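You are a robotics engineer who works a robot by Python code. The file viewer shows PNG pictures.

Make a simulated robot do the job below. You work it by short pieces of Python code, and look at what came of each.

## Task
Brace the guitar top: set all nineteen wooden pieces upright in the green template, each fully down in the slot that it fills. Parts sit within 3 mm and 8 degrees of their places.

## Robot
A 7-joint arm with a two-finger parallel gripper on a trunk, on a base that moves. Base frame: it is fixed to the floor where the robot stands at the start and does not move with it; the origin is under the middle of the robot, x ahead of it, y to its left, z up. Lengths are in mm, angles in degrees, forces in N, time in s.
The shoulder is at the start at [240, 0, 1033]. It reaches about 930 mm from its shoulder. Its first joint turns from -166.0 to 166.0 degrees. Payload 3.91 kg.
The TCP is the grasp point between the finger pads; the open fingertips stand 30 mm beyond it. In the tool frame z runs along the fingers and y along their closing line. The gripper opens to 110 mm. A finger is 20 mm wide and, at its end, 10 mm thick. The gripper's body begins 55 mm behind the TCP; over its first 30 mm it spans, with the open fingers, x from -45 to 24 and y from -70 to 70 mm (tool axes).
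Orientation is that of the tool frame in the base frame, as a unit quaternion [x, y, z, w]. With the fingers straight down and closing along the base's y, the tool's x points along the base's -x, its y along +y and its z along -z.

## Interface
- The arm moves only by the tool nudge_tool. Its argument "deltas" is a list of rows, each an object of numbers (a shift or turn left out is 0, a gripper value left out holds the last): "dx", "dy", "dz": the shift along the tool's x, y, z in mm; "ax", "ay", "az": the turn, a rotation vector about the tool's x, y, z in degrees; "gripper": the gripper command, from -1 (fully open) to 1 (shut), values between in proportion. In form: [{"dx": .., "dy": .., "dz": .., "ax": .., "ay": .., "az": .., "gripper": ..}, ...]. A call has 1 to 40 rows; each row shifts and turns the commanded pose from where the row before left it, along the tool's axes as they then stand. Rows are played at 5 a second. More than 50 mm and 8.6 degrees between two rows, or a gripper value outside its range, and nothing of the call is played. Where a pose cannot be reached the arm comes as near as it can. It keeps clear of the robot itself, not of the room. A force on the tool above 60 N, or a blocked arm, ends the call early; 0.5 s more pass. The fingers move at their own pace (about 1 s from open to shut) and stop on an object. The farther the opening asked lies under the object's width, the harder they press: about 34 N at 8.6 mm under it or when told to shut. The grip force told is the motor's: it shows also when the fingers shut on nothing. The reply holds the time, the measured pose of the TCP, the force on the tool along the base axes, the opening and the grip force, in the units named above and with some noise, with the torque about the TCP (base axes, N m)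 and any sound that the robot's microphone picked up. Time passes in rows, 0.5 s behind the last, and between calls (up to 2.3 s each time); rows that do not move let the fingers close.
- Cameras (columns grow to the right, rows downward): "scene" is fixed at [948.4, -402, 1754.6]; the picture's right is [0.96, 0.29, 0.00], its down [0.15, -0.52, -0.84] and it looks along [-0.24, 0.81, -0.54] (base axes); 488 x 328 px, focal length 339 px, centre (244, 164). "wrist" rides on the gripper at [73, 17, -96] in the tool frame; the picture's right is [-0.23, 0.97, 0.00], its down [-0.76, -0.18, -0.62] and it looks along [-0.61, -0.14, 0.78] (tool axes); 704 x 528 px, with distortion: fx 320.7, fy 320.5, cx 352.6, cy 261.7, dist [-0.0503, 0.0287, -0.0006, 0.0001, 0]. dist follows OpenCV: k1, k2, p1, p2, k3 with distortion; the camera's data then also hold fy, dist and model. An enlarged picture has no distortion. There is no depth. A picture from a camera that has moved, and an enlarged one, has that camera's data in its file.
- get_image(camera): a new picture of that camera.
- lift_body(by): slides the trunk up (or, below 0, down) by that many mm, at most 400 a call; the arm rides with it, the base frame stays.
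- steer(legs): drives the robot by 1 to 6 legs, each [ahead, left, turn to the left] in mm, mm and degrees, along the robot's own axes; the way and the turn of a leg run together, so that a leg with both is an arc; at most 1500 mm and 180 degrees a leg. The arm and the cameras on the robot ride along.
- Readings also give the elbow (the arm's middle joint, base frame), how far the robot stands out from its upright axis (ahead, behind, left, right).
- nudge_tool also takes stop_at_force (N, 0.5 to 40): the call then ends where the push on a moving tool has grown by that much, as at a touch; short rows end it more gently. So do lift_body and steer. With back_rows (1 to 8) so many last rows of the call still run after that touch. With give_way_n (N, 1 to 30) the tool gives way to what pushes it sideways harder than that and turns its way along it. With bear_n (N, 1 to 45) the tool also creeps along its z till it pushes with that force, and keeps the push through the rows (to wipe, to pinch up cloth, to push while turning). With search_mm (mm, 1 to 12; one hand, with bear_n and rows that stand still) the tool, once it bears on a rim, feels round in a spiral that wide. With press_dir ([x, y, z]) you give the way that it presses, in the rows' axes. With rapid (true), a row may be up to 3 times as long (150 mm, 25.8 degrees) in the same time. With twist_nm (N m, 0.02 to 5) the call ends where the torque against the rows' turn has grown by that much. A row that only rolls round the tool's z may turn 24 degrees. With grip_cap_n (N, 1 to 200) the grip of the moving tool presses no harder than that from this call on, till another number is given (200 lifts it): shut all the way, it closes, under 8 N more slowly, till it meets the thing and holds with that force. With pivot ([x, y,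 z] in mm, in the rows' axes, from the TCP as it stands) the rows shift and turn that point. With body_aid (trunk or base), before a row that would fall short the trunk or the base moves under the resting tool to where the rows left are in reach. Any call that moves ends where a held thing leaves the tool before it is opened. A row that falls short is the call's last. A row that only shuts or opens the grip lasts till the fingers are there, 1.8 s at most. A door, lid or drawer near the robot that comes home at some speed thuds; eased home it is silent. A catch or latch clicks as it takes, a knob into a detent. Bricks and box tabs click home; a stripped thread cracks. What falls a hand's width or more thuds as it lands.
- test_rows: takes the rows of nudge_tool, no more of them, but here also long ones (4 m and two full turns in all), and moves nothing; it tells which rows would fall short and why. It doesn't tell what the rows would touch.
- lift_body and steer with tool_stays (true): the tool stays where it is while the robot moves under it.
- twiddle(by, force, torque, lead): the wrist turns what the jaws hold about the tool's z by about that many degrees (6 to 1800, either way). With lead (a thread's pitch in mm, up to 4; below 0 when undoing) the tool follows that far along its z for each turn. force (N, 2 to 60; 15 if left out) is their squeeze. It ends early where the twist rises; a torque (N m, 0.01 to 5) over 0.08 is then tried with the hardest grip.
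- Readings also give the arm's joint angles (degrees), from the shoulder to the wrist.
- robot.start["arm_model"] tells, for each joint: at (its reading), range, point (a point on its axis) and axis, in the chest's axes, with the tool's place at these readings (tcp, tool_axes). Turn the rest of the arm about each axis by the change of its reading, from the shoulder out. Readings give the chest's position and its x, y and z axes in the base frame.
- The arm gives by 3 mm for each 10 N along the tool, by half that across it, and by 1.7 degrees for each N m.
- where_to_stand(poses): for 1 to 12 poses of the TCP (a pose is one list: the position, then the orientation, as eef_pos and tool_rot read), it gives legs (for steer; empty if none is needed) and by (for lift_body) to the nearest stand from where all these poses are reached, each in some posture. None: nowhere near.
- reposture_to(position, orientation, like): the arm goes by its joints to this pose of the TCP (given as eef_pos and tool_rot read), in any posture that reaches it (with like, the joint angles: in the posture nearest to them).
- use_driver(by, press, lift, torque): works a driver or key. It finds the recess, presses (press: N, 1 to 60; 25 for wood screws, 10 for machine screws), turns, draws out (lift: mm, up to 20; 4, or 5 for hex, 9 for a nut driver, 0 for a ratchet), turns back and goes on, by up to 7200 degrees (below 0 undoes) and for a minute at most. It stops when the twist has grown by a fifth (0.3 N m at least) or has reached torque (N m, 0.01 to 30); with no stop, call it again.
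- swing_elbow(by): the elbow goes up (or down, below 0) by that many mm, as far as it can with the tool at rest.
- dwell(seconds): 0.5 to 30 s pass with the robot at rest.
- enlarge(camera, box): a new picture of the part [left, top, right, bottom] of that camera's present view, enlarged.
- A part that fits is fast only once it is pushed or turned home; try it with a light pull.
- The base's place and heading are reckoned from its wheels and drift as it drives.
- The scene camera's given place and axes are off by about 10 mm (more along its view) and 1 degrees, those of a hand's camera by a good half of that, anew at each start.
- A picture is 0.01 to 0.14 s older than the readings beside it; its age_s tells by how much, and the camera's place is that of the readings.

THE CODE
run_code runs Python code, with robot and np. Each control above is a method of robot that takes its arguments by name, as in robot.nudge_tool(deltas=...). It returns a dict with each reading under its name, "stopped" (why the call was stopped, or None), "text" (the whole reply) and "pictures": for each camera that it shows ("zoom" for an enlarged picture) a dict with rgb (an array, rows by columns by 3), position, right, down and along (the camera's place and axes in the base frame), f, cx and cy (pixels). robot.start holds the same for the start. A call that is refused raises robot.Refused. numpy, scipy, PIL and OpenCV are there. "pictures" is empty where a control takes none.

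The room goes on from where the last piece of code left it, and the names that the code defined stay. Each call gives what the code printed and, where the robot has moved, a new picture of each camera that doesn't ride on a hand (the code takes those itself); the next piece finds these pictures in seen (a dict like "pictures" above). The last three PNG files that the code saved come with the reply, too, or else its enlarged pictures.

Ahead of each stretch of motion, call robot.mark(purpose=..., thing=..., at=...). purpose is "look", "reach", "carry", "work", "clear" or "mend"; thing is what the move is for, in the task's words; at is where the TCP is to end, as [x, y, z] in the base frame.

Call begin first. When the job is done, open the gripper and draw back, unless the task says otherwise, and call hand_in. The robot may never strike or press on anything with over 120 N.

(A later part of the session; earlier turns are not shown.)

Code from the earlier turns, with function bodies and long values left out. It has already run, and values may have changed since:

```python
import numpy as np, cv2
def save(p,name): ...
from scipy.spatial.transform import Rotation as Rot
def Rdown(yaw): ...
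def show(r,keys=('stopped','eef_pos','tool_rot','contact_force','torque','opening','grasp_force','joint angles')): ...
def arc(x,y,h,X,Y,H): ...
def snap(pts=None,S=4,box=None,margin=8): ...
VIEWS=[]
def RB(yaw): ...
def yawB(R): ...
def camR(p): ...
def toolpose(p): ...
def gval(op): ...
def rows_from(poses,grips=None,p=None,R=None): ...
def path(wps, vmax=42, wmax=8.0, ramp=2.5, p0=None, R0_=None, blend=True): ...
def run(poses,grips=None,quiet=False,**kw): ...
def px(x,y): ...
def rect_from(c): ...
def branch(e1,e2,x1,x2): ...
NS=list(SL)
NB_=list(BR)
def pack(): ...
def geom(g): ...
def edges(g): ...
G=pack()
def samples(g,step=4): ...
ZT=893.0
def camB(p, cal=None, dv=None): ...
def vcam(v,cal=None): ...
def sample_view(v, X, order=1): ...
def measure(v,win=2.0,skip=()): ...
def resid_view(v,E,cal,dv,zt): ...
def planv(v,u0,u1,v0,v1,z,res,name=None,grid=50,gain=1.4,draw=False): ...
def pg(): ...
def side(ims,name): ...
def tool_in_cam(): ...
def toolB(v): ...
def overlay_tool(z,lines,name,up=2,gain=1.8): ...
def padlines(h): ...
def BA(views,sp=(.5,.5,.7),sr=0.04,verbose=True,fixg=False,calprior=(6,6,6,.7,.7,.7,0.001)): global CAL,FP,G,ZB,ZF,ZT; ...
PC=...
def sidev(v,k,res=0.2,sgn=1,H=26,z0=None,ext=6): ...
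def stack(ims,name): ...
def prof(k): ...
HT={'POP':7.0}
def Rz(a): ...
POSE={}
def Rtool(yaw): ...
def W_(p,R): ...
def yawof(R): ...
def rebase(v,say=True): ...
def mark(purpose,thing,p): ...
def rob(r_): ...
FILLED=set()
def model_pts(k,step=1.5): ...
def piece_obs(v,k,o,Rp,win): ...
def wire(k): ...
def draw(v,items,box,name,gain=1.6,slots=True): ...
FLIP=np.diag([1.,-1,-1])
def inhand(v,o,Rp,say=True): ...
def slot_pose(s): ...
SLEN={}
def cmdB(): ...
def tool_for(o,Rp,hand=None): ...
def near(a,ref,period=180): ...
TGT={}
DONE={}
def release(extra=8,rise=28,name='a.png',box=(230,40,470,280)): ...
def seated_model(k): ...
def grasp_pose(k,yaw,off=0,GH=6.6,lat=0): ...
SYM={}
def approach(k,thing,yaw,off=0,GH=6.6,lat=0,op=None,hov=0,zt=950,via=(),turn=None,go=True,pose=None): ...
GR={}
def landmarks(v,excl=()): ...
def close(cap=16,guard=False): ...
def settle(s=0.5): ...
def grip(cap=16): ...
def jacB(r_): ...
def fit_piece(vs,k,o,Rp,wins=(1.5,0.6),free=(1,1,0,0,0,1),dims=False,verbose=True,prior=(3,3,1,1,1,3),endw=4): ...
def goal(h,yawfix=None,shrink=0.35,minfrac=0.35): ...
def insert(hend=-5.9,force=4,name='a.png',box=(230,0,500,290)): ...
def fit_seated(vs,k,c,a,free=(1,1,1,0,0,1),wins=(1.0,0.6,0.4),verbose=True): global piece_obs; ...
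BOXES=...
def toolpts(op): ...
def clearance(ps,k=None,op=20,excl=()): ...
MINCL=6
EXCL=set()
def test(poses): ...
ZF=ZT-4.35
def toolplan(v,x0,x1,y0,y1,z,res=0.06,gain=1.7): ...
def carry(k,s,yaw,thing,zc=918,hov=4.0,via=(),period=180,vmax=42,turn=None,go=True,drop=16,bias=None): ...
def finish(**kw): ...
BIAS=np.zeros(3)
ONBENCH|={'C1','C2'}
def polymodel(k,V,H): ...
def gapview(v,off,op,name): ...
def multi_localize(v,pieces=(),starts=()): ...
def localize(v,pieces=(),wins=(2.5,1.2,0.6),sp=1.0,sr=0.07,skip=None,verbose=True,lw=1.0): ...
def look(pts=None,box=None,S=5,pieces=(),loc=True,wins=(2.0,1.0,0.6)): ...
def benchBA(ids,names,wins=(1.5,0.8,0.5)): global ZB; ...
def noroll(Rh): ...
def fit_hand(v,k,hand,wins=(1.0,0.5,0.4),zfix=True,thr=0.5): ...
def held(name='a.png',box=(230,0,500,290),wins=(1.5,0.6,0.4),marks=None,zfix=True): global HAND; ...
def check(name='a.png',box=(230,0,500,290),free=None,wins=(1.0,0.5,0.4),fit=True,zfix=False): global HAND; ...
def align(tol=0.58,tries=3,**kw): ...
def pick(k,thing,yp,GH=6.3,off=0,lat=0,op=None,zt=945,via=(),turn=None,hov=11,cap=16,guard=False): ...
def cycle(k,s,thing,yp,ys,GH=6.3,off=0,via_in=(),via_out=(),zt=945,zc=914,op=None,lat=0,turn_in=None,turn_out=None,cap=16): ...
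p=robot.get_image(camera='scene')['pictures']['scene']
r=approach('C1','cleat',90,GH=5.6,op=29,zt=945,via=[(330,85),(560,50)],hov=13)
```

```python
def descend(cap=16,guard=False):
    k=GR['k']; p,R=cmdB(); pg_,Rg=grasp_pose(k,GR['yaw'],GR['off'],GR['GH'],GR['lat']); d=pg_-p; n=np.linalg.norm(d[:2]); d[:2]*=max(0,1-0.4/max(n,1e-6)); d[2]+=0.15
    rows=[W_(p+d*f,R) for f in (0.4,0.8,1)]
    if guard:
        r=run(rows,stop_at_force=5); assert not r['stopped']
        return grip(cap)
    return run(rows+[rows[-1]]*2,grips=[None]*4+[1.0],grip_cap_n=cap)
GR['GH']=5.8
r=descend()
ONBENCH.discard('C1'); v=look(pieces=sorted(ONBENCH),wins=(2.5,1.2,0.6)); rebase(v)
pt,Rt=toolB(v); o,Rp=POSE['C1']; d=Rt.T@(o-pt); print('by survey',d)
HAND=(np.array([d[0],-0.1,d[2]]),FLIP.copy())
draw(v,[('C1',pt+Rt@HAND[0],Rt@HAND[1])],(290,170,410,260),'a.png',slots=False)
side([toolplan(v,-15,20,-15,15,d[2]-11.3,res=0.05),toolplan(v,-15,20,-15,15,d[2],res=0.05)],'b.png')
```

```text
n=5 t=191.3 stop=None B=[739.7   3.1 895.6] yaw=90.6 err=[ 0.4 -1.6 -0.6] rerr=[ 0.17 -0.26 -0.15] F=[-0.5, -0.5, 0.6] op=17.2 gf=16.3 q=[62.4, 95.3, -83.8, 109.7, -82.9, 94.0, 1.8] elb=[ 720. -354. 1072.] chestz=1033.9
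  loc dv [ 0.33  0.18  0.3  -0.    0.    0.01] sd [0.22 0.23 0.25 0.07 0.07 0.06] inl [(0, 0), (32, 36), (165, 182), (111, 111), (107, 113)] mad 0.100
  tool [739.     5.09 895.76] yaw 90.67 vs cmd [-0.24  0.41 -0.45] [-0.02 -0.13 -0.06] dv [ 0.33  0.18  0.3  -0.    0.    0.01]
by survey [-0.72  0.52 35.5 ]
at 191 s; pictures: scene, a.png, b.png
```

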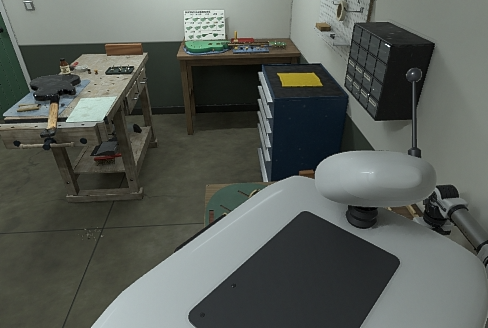

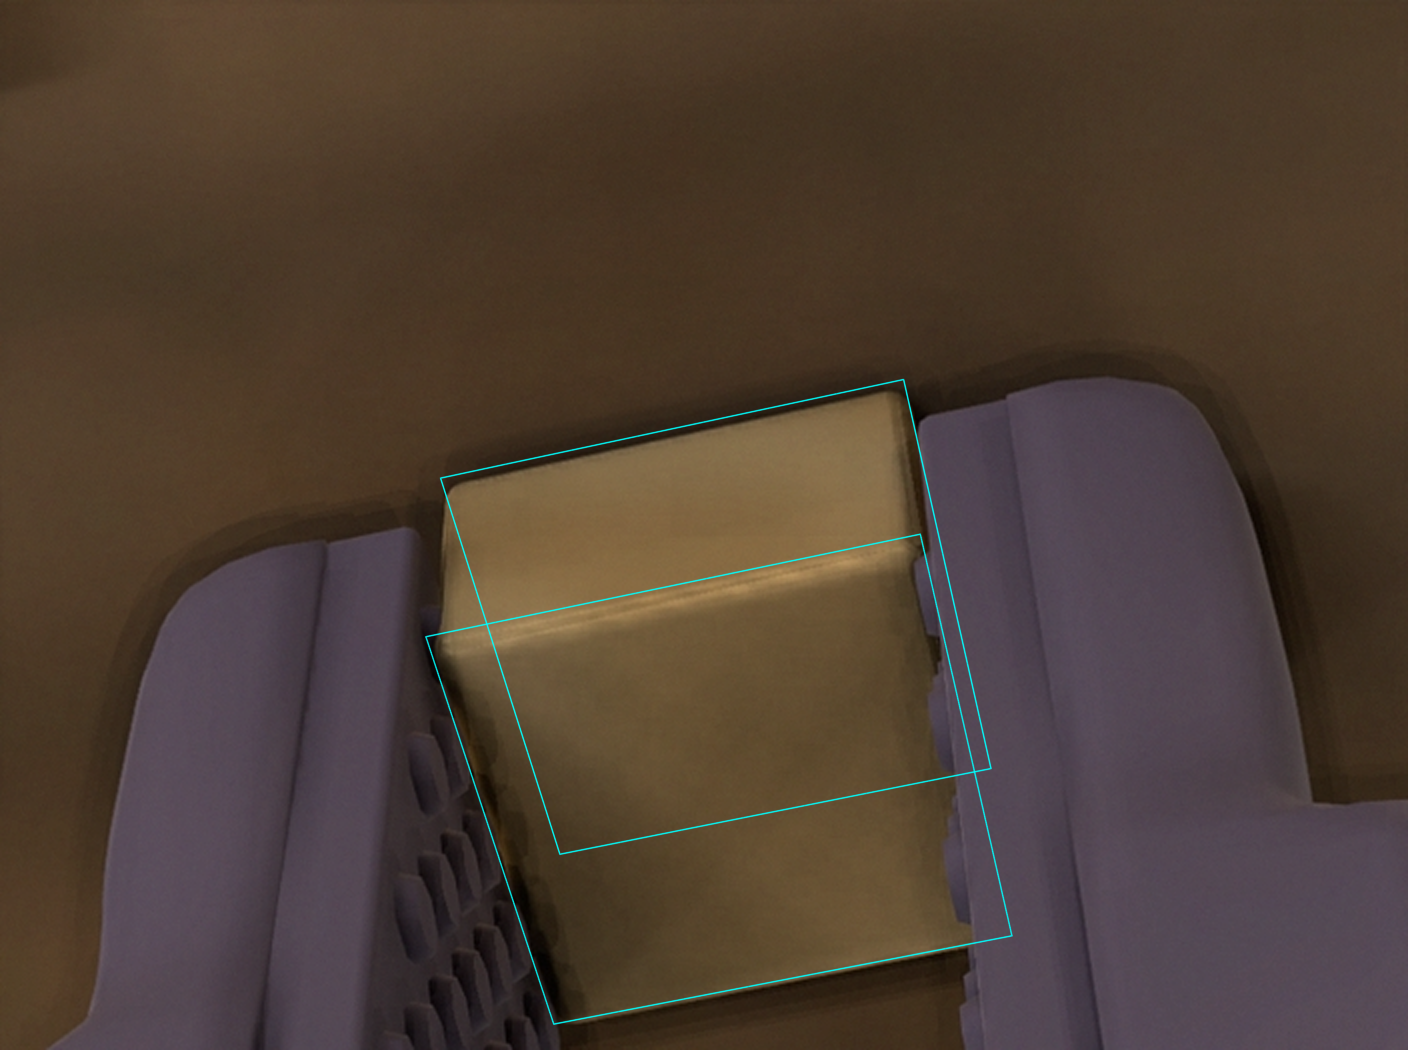

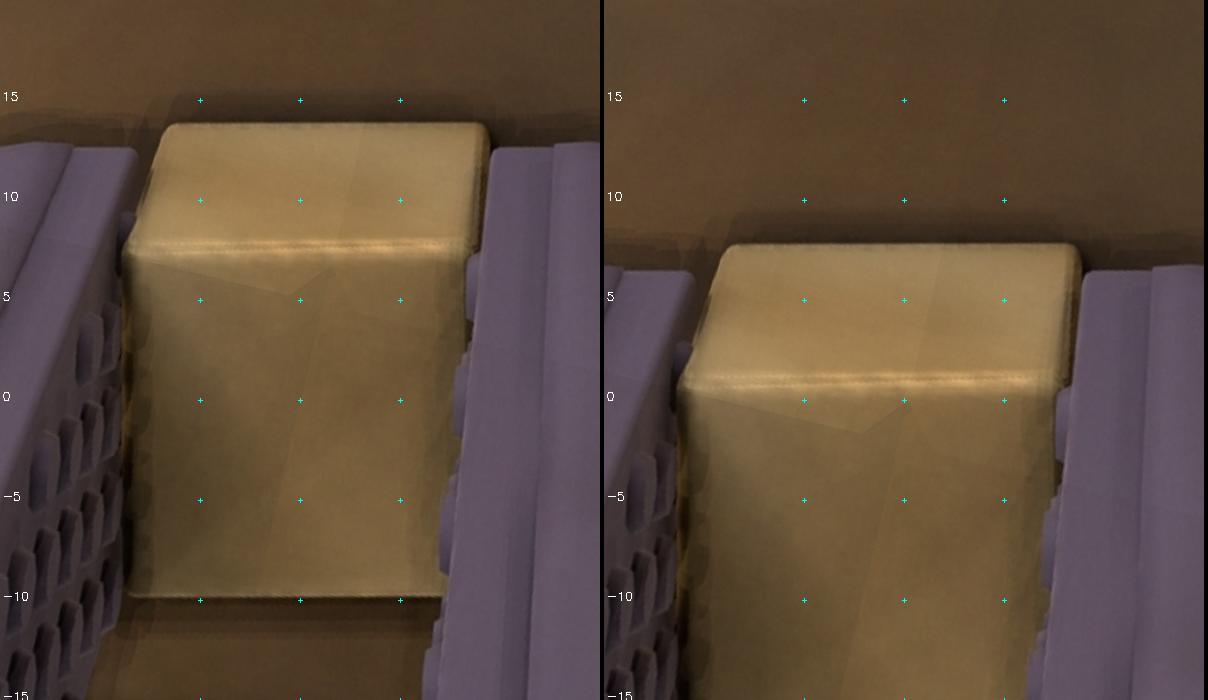

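```python
HAND=(np.array([-0.9,-0.1,35.5]),FLIP.copy())
r=carry('C1','cleatB',135,'cleat',zc=914,via=[(560,70),(340,150)],period=90,hov=4.5)
if r is not None and not r['stopped']:
    v=check(name='a.png',box=(250,120,450,270),fit=False)
    side([toolplan(v,-15,20,-15,15,35.5-11.3,res=0.05),toolplan(v,-15,20,-15,15,35.5,res=0.05)],'b.png')
```

```text
clearance {'TB': 61.8, 'NB': 131.5, 'wall': 44.3, 'cab': 245.6}
n=25 t=196.4 stop=None B=[160.6 198.6 927. ] yaw=135.3 err=[-0.4 -2.7  1.5] rerr=[-0.2   0.16  0.14] F=[0.4, -0.5, -0.6] op=17.1 gf=15.9 q=[-19.1, 105.1, -89.0, 96.6, -74.6, 89.1, 25.1] elb=[ 491.   47. 1126.] chestz=1031.9
  loc dv [ 0.21 -0.68  0.34  0.04  0.03 -0.05] sd [0.03 0.05 0.03 0.01 0.01 0.01] inl [(251, 252)] mad 0.009
  tool [161.52 199.15 926.32] yaw 135.27 vs cmd [ 0.51 -2.09  0.8 ] [-0.2   0.35  0.12] dv [ 0.21 -0.68  0.34  0.04  0.03 -0.05]
  off along, across, up [-1.77  1.36  5.3 ] rot [ 0.39 -0.1   0.12] across at ends [1.38 1.34] end heights [5.3 5.3] WORST 1.79 F [0.4, -0.5, -0.6]
at 196 s; pictures: scene, a.png, b.png
```

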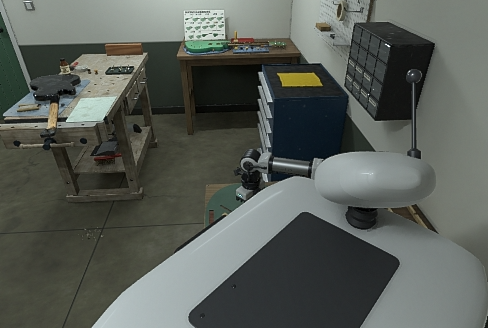

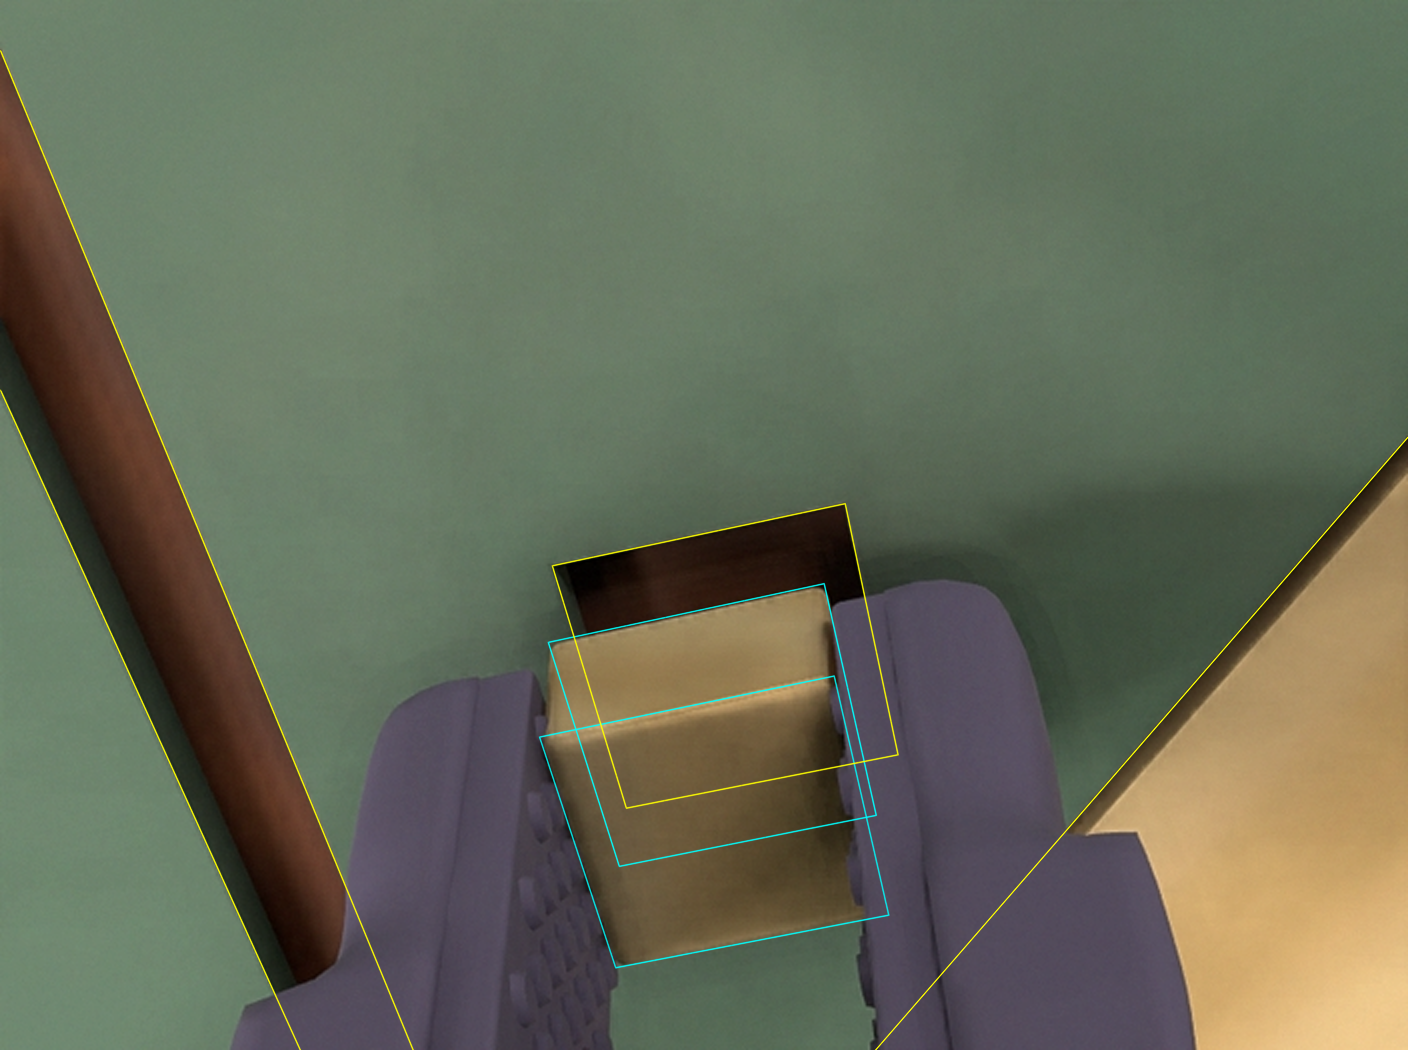

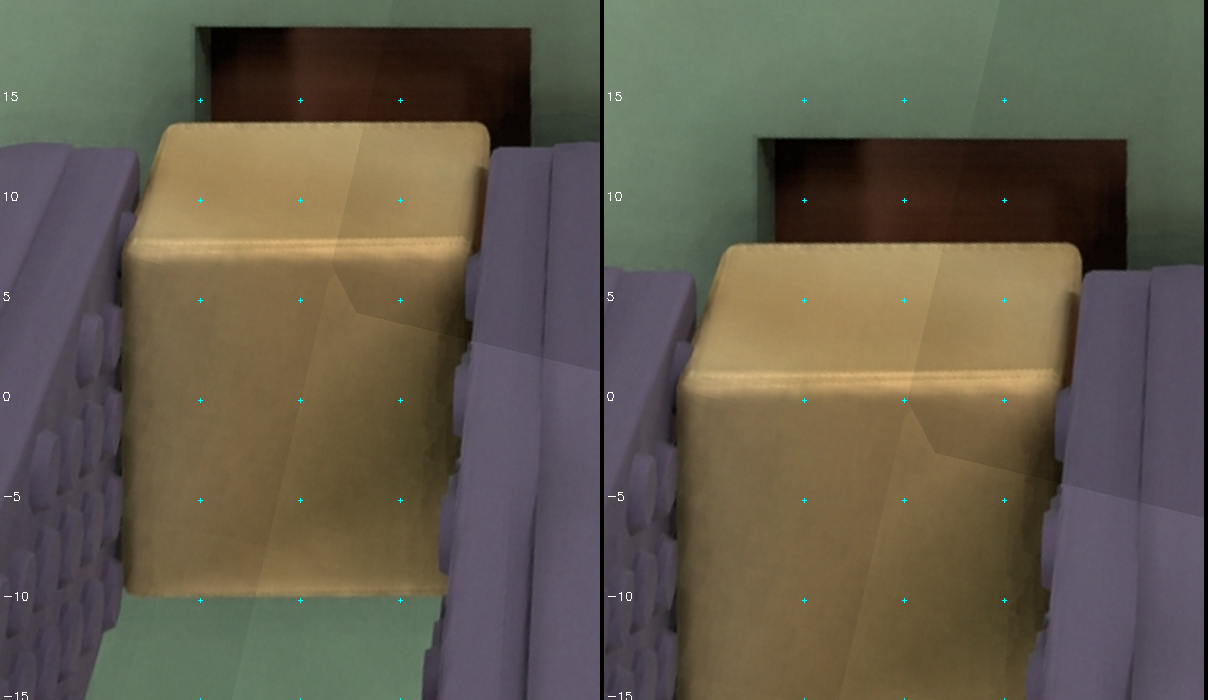

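```python
ok=align(name='a.png',box=(250,120,450,270),fit=False)
print(ok)
if ok:
    v=insert(hend=-5.3,name='b.png',box=(250,120,450,270))
```

```text
loc dv [0.76 0.29 0.56 0.   0.01 0.02] sd [0.03 0.05 0.03 0.01 0.01 0.01] inl [(251, 252)] mad 0.010
  tool [161.83 201.2  922.94] yaw 135.27 vs cmd [ 0.56  0.19 -0.74] [ 0.01 -0.    0.01] dv [0.76 0.29 0.56 0.   0.01 0.02]
  off along, across, up [-0.54 -0.32  1.91] rot [ 0.38 -0.11  0.12] across at ends [-0.3  -0.34] end heights [1.9 1.9] WORST 0.56 F [-0.1, 0.9, 0.4]
True
n=6 t=198.8 stop=None B=[161.6 201.6 915.9] yaw=135.3 err=[0.1 0.3 0.2] rerr=[ 0.1  -0.1   0.01] F=[-0.5, 0.9, 1.6] op=17.1 gf=16.9 q=[-19.2, 104.4, -89.8, 96.5, -75.5, 88.3, 25.0] elb=[ 490.   47. 1124.] chestz=1032.0
  loc dv [ 0.71 -0.37 -0.4   0.06 -0.    0.02] sd [0.03 0.05 0.03 0.01 0.01 0.01] inl [(237, 239)] mad 0.010
  tool [161.72 201.35 916.73] yaw 135.27 vs cmd [0.16 0.08 1.01] [ 0.03  0.02 -0.  ] dv [ 0.71 -0.37 -0.4   0.06 -0.    0.02]
  off along, across, up [-0.34 -0.36 -4.29] rot [ 0.37 -0.15  0.12] across at ends [-0.34 -0.37] end heights [-4.3 -4.3] WORST 0.37 F [-0.5, 0.9, 1.6]
at 199 s; pictures: scene, a.png, b.png
```

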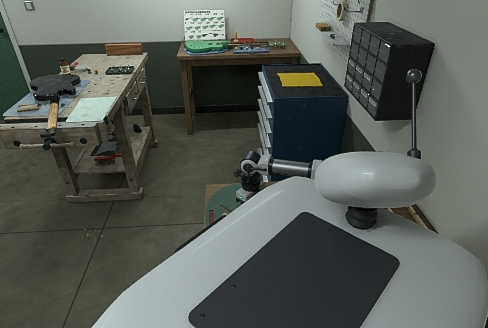

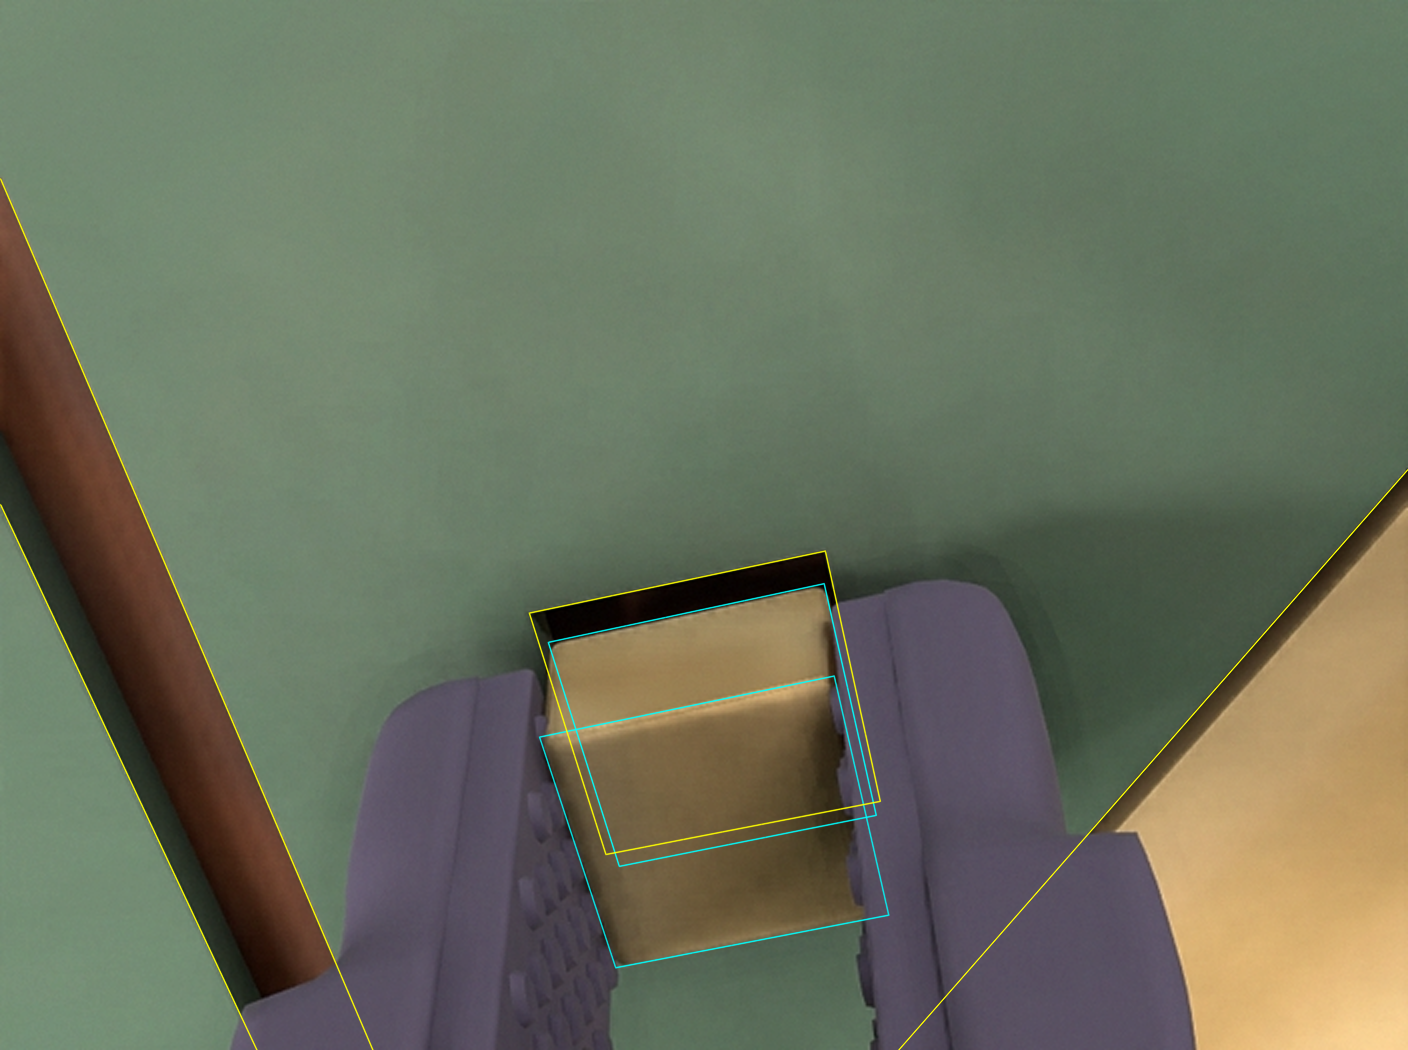

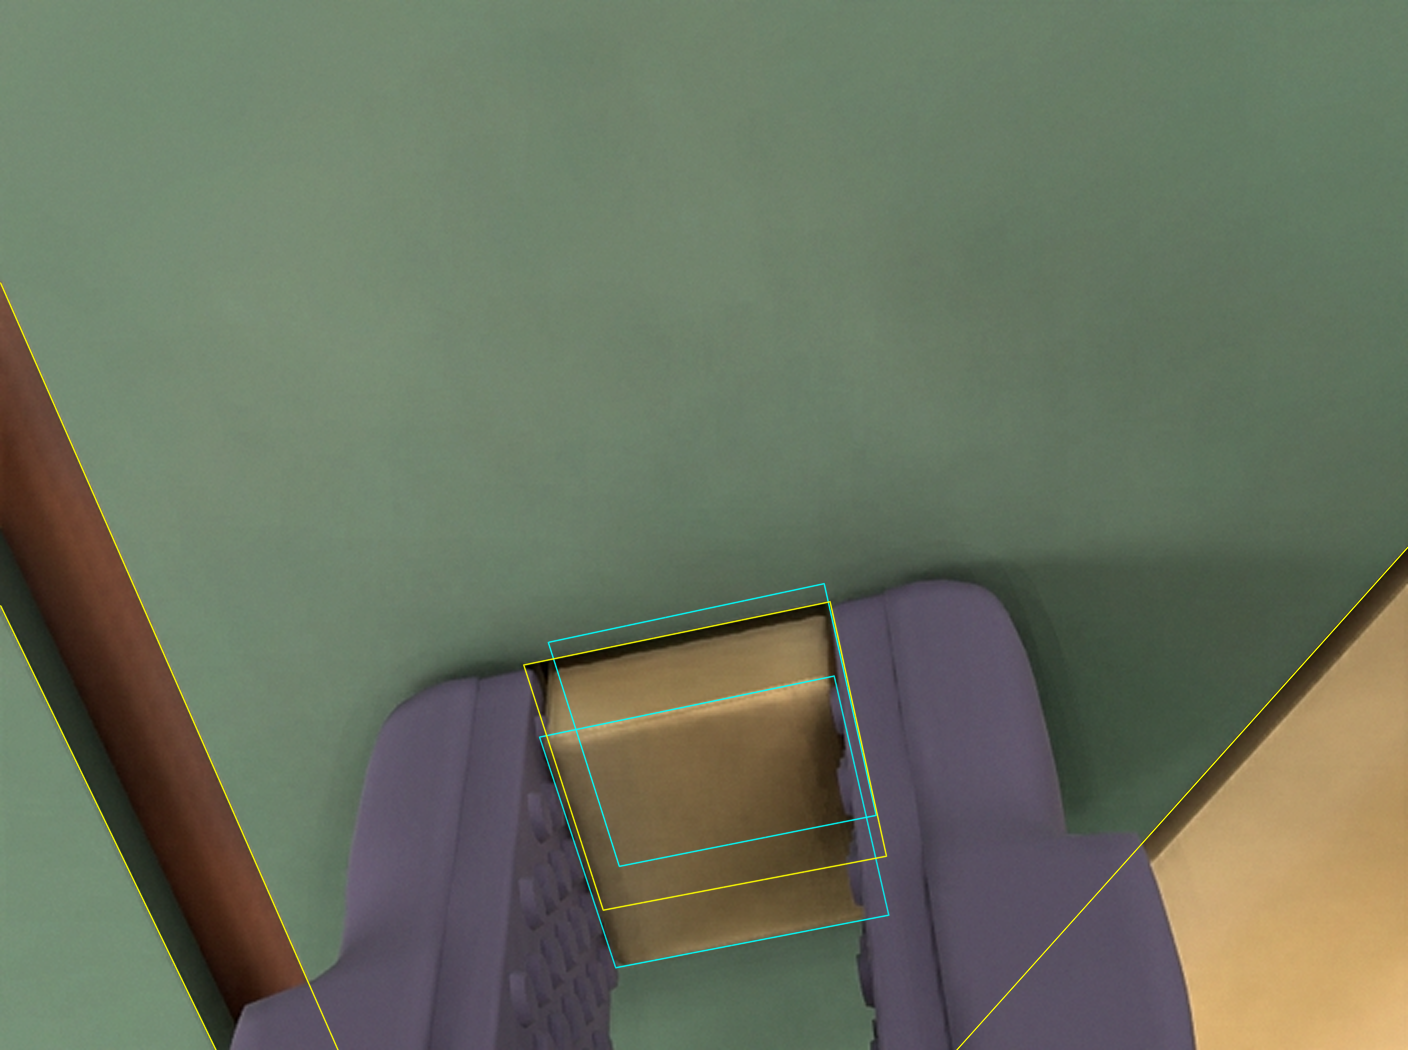

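```python
v=release(name='c.png',box=(150,0,600,340))
for k in ['T1','TR','X1','X2']:
    h=prof(k); L=PC[k][3]; s=np.linspace(-L/2,L/2,21); print(k,np.c_[s,[h(x) for x in s]].T.round(1))
print(slot_pose('toneL'),SLEN)
```

```text
n=5 t=200.4 stop=None B=[162.1 200.8 943.2] yaw=135.3 err=[ 0.5 -0.5 -0.5] rerr=[ 0.1  -0.1   0.01] F=[0.1, -0.5, 0.1] op=26.2 gf=0.0 q=[-19.2, 106.3, -87.8, 95.3, -73.3, 90.5, 24.4] elb=[ 487.   47. 1135.] chestz=1031.9
  loc dv [ 0.77 -0.21  0.59 -0.01  0.03  0.  ] sd [0.02 0.05 0.03 0.01 0.   0.01] inl [(296, 297)] mad 0.012
  tool [161.86 201.27 943.86] yaw 135.28 vs cmd [ 0.3  -0.    0.14] [ 0.01 -0.01  0.  ] dv [ 0.77 -0.21  0.59 -0.01  0.03  0.  ]
  C1 o [162.44 200.01 880.03] yaw 135.70 inl [(11, 11, 0.0), (0, 0, None), (10, 10, -0.15), (10, 10, -0.02)] 
  seated C1 : along, across, above floor [-0.98 -0.24 -1.14] rot [0.   0.   0.55]
T1 [[-104.7  -94.2  -83.7  -73.3  -62.8  -52.3  -41.9  -31.4  -20.9  -10.5    0.    10.5   20.9   31.4   41.9   52.3   62.8   73.3   83.7   94.2  104.7]
 [   2.     2.     8.    11.6   13.3   13.3   13.3   13.3   13.3   13.3   13.3   13.3   13.3   13.3   13.3   13.3   13.3   11.6    8.     2.     2. ]]
TR [[-114.8 -103.4  -91.9  -80.4  -68.9  -57.4  -45.9  -34.5  -23.   -11.5    0.    11.5   23.    34.5   45.9   57.4   68.9   80.4   91.9  103.4  114.8]
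 [   2.     9.5   14.4   16.3   16.3   16.3   16.3   16.3   16.3   16.3   16.3   16.3   16.3   16.3   16.3   16.3   16.3   16.3   14.4    9.5    2. ]]
X1 [[-194.7 -175.2 -155.7 -136.3 -116.8  -97.3  -77.9  -58.4  -38.9  -19.5    0.    19.5   38.9   58.4   77.9   97.3  116.8  136.3  155.7  175.2  194.7]
 [   4.5   10.8   17.2   17.5   17.5   17.5   17.5   17.5   17.5   17.5   17.5   17.5   17.5   17.5   17.5   17.5   17.5   17.5   17.2   10.8    4.5]]
X2 [[-182.2 -164.  -145.8 -127.6 -109.3  -91.1  -72.9  -54.7  -36.4  -18.2    0.    18.2   36.4   54.7   72.9   91.1  109.3  127.6  145.8  164.   182.2]
 [   4.5   10.4   16.3   17.5   17.5   17.5   17.5   17.5   17.5   17.5   17.5   17.5   17.5   17.5   17.5   17.5   17.5   17.5   16.3   10.4    4.5]]
(array([122.31, 190.11]), np.float64(-44.773705770787124)) {'toneL': 211.07, 'toneS': 131.13, 'fSm': 75.24, 'fSl': 93.19, 'fSs': 59.25, 'fNs': 59.27, 'fNl': 93.23, 'fNm': 75.24}
at 200 s; pictures: scene, c.png
```

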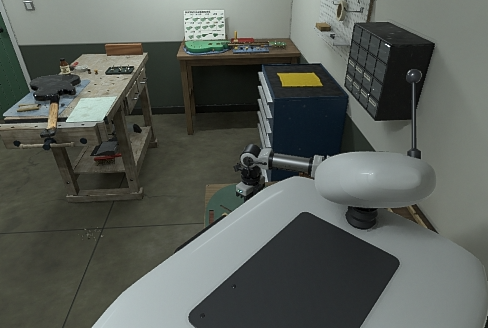

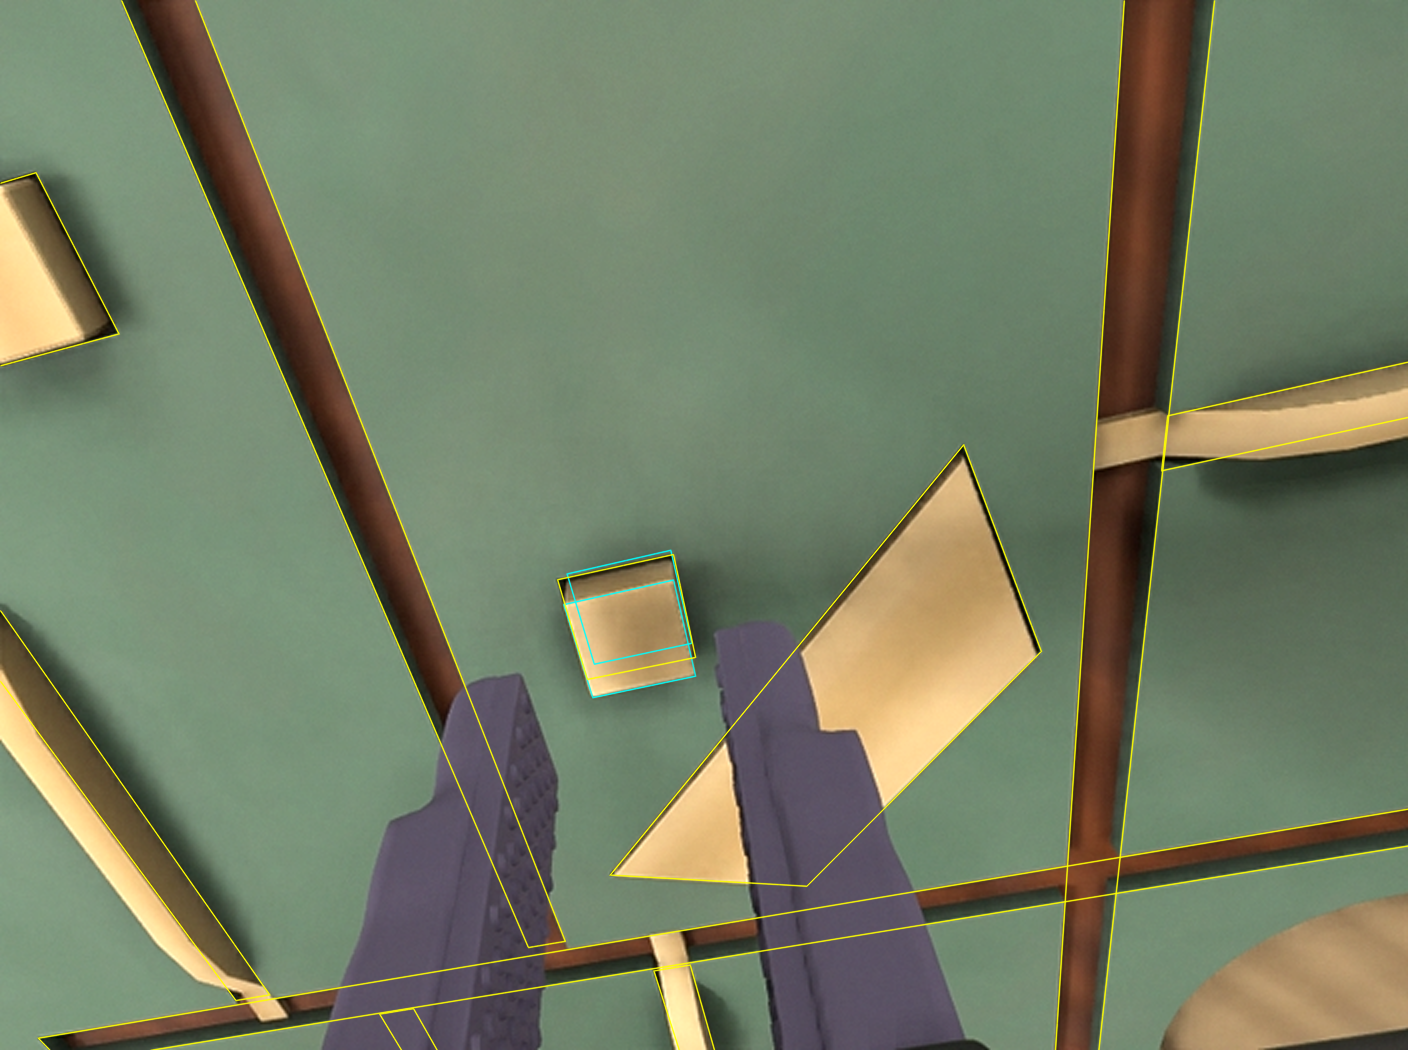

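```python
r=approach('T1','long tone bar',90,off=53,GH=6.3,op=18,zt=945,hov=13)
if r is not None and not r['stopped']:
    settle(); v=look(pieces=sorted(ONBENCH),wins=(2.5,1.2,0.6)); rebase(v)
    draw(v,[(k,*POSE[k]) for k in sorted(ONBENCH)],(150,0,600,340),'a.png',slots=False)
    print(grasp_pose('T1',90,53,6.3)[0])
```

```text
clearance {'TB': 121.6, 'NB': 60.7, 'wall': 113.0, 'cab': 106.3}
n=16 t=204.1 stop=None B=[669.6 232.  910.1] yaw=90.7 err=[-0.9 -0.8  0.5] rerr=[0.57 0.03 0.1 ] F=[0.1, 0.2, 1.0] op=17.9 gf=0.1 q=[25.4, 101.2, -90.8, 79.4, -79.1, 90.9, 8.0] elb=[ 689. -131. 1103.] chestz=1031.9
  loc dv [-0.23 -0.4  -0.51  0.01 -0.03 -0.06] sd [0.15 0.22 0.12 0.04 0.03 0.05] inl [(34, 34), (168, 181), (115, 135), (298, 306), (309, 317)] mad 0.056
  tool [669.21 232.77 911.22] yaw 90.85 vs cmd [-1.29 -0.01  1.66] [ 0.43 -0.12  0.21] dv [-0.23 -0.4  -0.51  0.01 -0.03 -0.06]
[670.49 232.77 896.56]
at 205 s; pictures: scene, a.png
```

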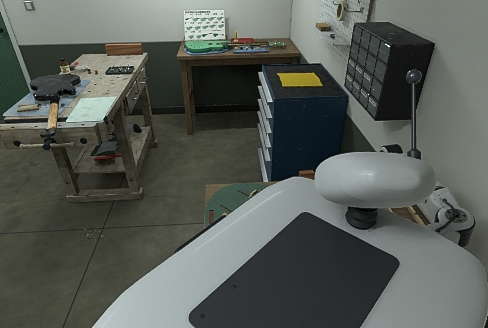

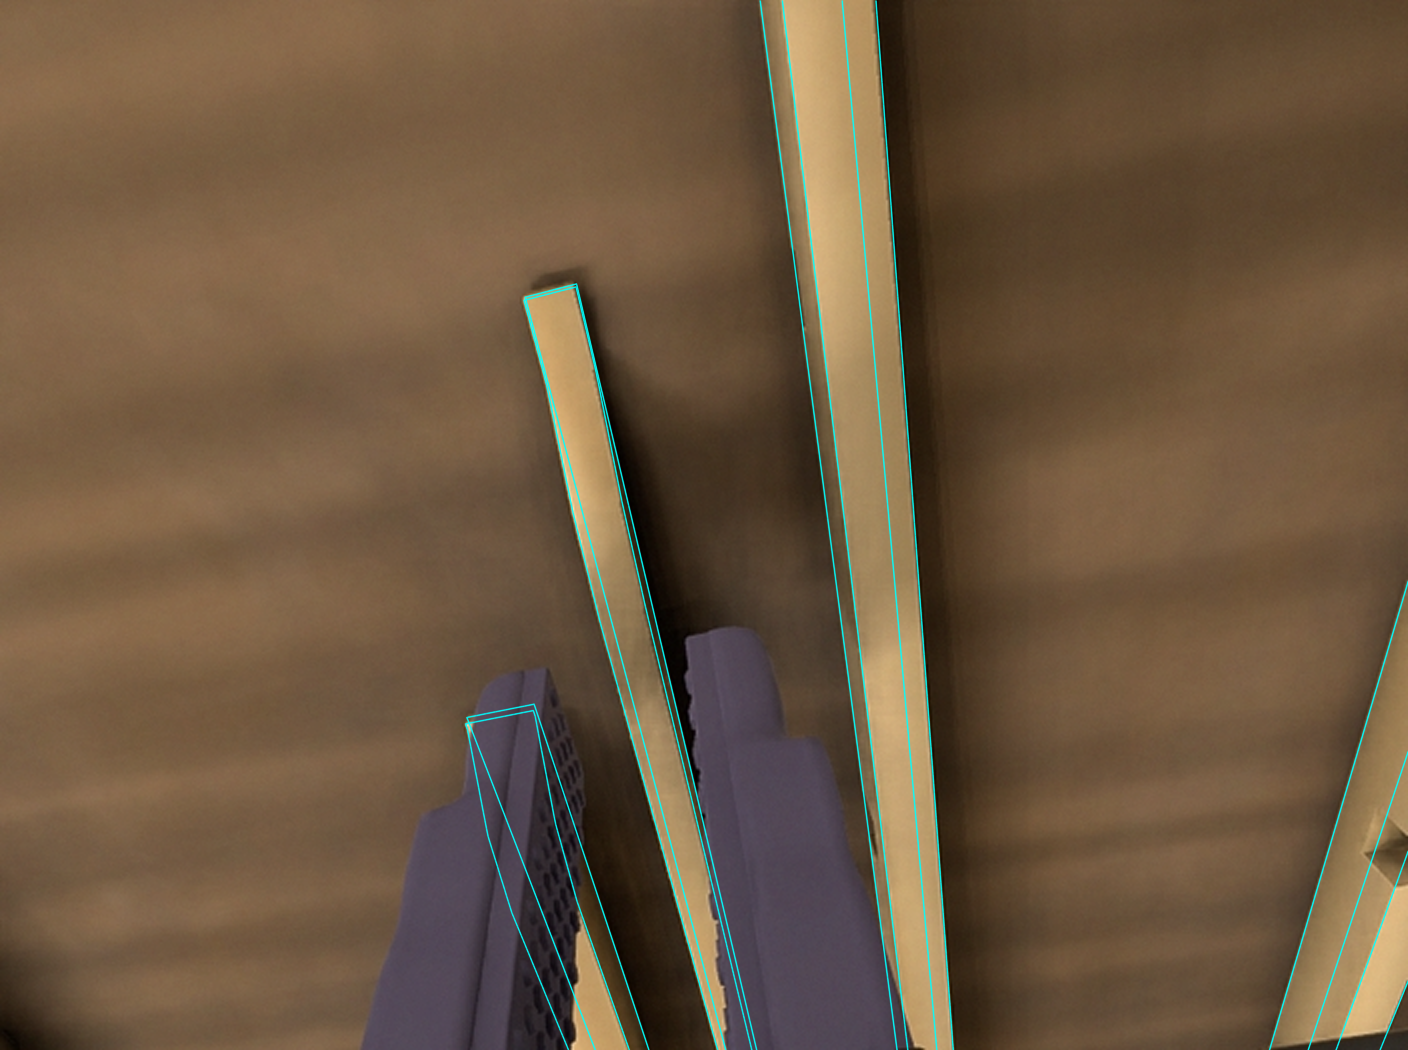

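```python
r=descend(cap=20)
v=held('a.png',box=(200,0,520,290))
print(HAND[0])
```

```text
n=5 t=206.6 stop=None B=[669.7 232.3 896.2] yaw=90.7 err=[-0.4 -0.5 -0.5] rerr=[ 0.03  0.05 -0.11] F=[-0.2, 0.6, -0.6] op=6.0 gf=20.5 q=[25.3, 100.2, -91.6, 79.6, -79.9, 89.9, 8.0] elb=[ 688. -131. 1093.] chestz=1031.9
  loc dv [-0.7  -0.3   0.93 -0.03 -0.06 -0.02] sd [0.22 0.26 0.15 0.05 0.04 0.06] inl [(12, 12), (49, 51), (193, 230), (330, 338)] mad 0.122
  tool [670.42 233.45 897.8 ] yaw 90.81 vs cmd [0.33 0.68 1.09] [ 0.07  0.09 -0.04] dv [-0.7  -0.3   0.93 -0.03 -0.06 -0.02]
  by survey: in hand [-54.    -0.12  37.07]
  side offset says depth +0.20
  T1 o [671.04 179.99 860.26] yaw 90.73 inl [(42, 43, 0.01), (37, 42, 0.04), (10, 10, -0.0), (0, 0, None)] 
  in hand [-53.79  -0.16  37.08] [-0.   -0.5   0.08]
[-53.79  -0.16  37.08]
at 207 s; pictures: scene, a.png
```

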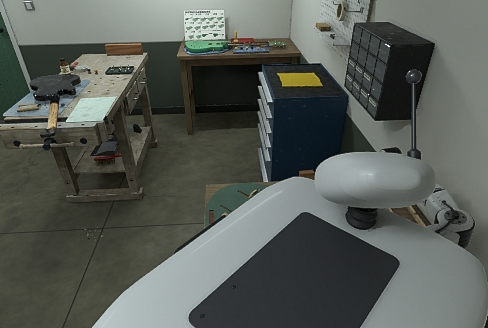

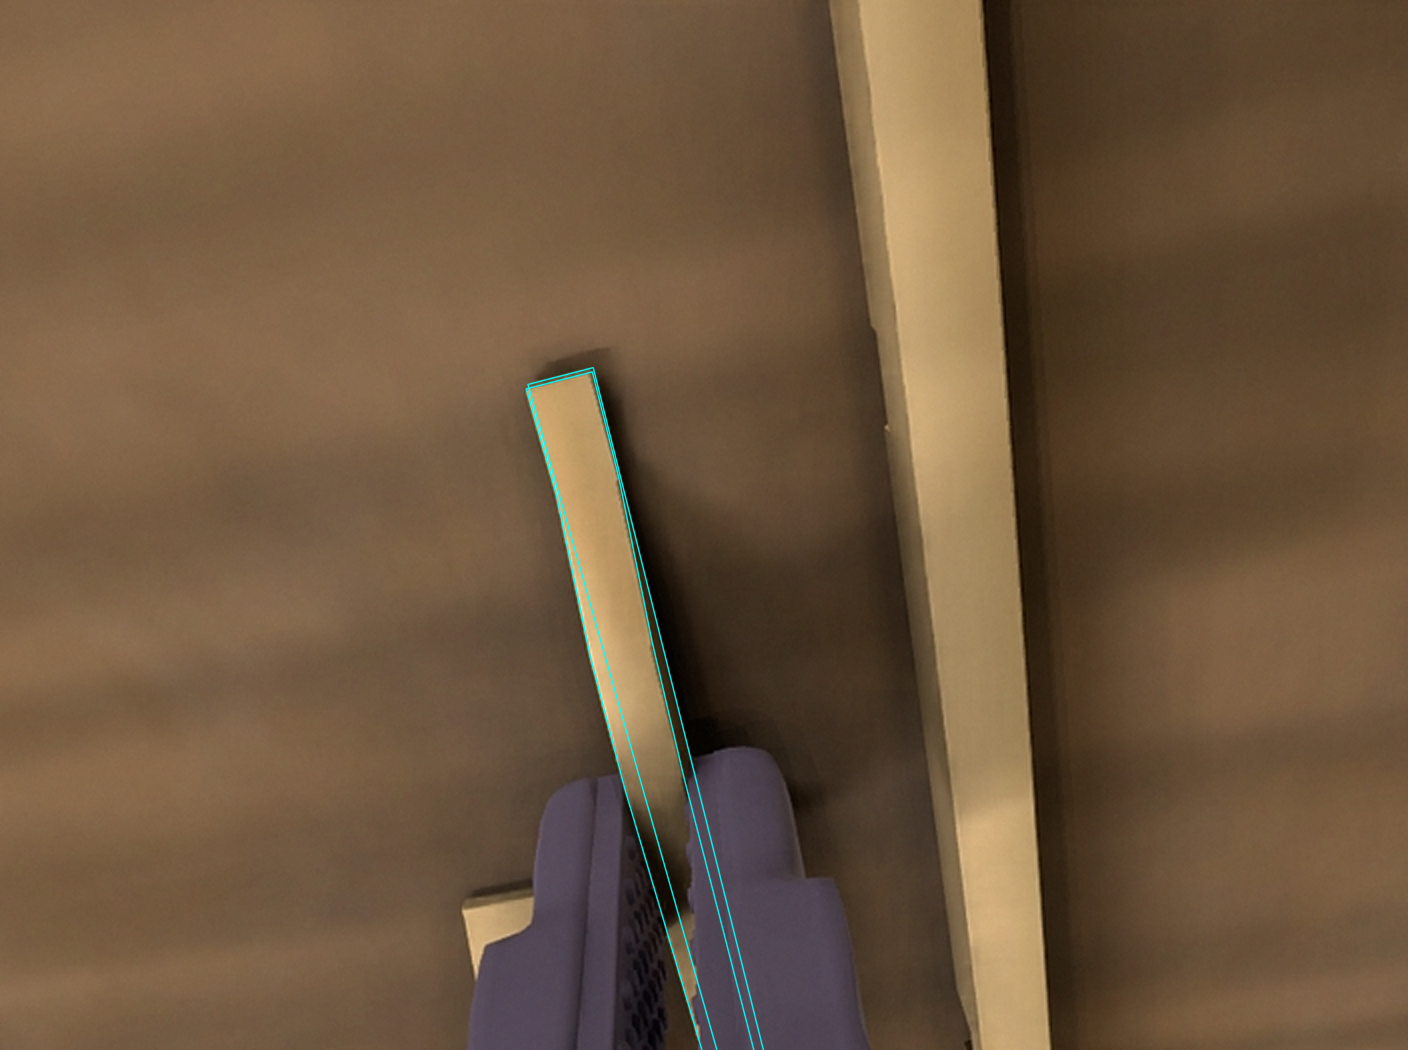

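```python
def Ry(a): return Rot.from_euler('y',a,degrees=True).as_matrix()
def carry2(k,s,yaw,thing,zc=918,hov=4.0,via=(),period=180,vmax=42,turn=None,go=True,drop=16,pitch=0,fr=None,up=None):
    c,a=slot_pose(s) if isinstance(s,str) else s; a=near(a,yaw,period); TGT.update(k=k,s=s,c=c,a=a,thing=thing)
    p0,R0_=cmdB(); t,Rh=HAND; L=PC[k][3]
    ph,Rhv=tool_for([c[0],c[1],ZT+hov+L/2*abs(np.sin(np.radians(pitch)))],Rz(a)@Ry(pitch)); zt=zc+t[2]
    mark('carry',thing,tool_for([c[0],c[1],ZF],Rz(a))[0])
    y0=yawof(R0_@Rh); dy=(a-y0+180)%360-180
    if turn is not None: dy=near(dy,turn,360)
    RR=lambda f: Rz(y0+dy*f)@Ry(pitch*f)@Rh.T
    pts=[p0[:2]]+[np.array(q[:2],float) for q in via]+[ph[:2]]; cum=np.r_[0,np.cumsum([np.linalg.norm(pts[i+1]-pts[i]) for i in range(len(pts)-1)])]
    d0=(pts[1]-pts[0])/np.linalg.norm(pts[1]-pts[0]); d1=(pts[-1]-pts[-2])/np.linalg.norm(pts[-1]-pts[-2])
    wp=[(np.r_[p0[:2],p0[2]+(max(min(24,(zt-p0[2])*0.55),10) if up is None else up)],R0_),(np.r_[p0[:2]+d0*12,zt-4],RR(0.02))]
    for i,q in enumerate(via): wp.append((np.r_[q[:2],(q[2]+t[2]) if len(q)>2 else zt+4],RR(cum[i+1]/cum[-1] if fr is None else fr[i])))
    if not via: wp.append((np.r_[(p0[:2]+ph[:2])/2,zt+6],RR(0.5)))
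    wp+=[(np.r_[ph[:2]-d1*10,max(zt-2,ph[2]+drop+8)],RR(0.99)),(ph+[0,0,drop],Rhv)]
    ps=path([W_(*w) for w in wp],vmax=vmax)
    ps=ps+[W_(ph+[0,0,drop*f],Rhv) for f in (0.6,0.25,0.06,0,0,0)]
    tx=test(ps)
    if 'every row' not in tx or not go: print(tx); return None
    return run(ps)
r=carry2('T1','toneL',135,'long tone bar',zc=914,hov=4.0,pitch=1.1)
if r is not None and not r['stopped']:
    v=check(name='a.png',box=(200,0,520,290))
```

```text
clearance {'TB': 66.2, 'NB': 66.2, 'wall': 113.0, 'cab': 96.5}
n=24 t=211.5 stop=None B=[ 84.6 228.7 924.8] yaw=135.3 err=[ 0.7  0.3 -3.2] rerr=[-0.39 -0.25 -0.02] F=[0.3, 0.1, 0.2] op=6.0 gf=20.6 q=[-33.6, 104.1, -91.8, 80.4, -75.2, 91.3, 23.3] elb=[ 406.   71. 1119.] chestz=1031.9
  loc dv [ 1.11 -0.39  0.32  0.   -0.02 -0.02] sd [0.05 0.09 0.04 0.03 0.01 0.01] inl [(138, 138)] mad 0.015
  T1 o [122.71 191.01 889.41] yaw 135.30 inl [(41, 41, 0.01), (36, 42, 0.04), (10, 10, -0.0), (0, 0, None)] 
  in hand [-53.76  -0.07  37.08] [ 0.   -0.5  -0.01]
  tool [ 84.3  229.43 925.65] yaw 135.28 vs cmd [ 0.39  1.11 -2.39] [-0.44  0.03 -0.02] dv [ 1.11 -0.39  0.32  0.   -0.02 -0.02]
  off along, across, up [ 0.35 -0.92  3.89] rot [0.33 1.39 0.07] across at ends [-0.79 -1.05] end heights [1.4 6.4] WORST 1.05 F [0.3, 0.1, 0.2]
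at 212 s; pictures: scene, a.png
```

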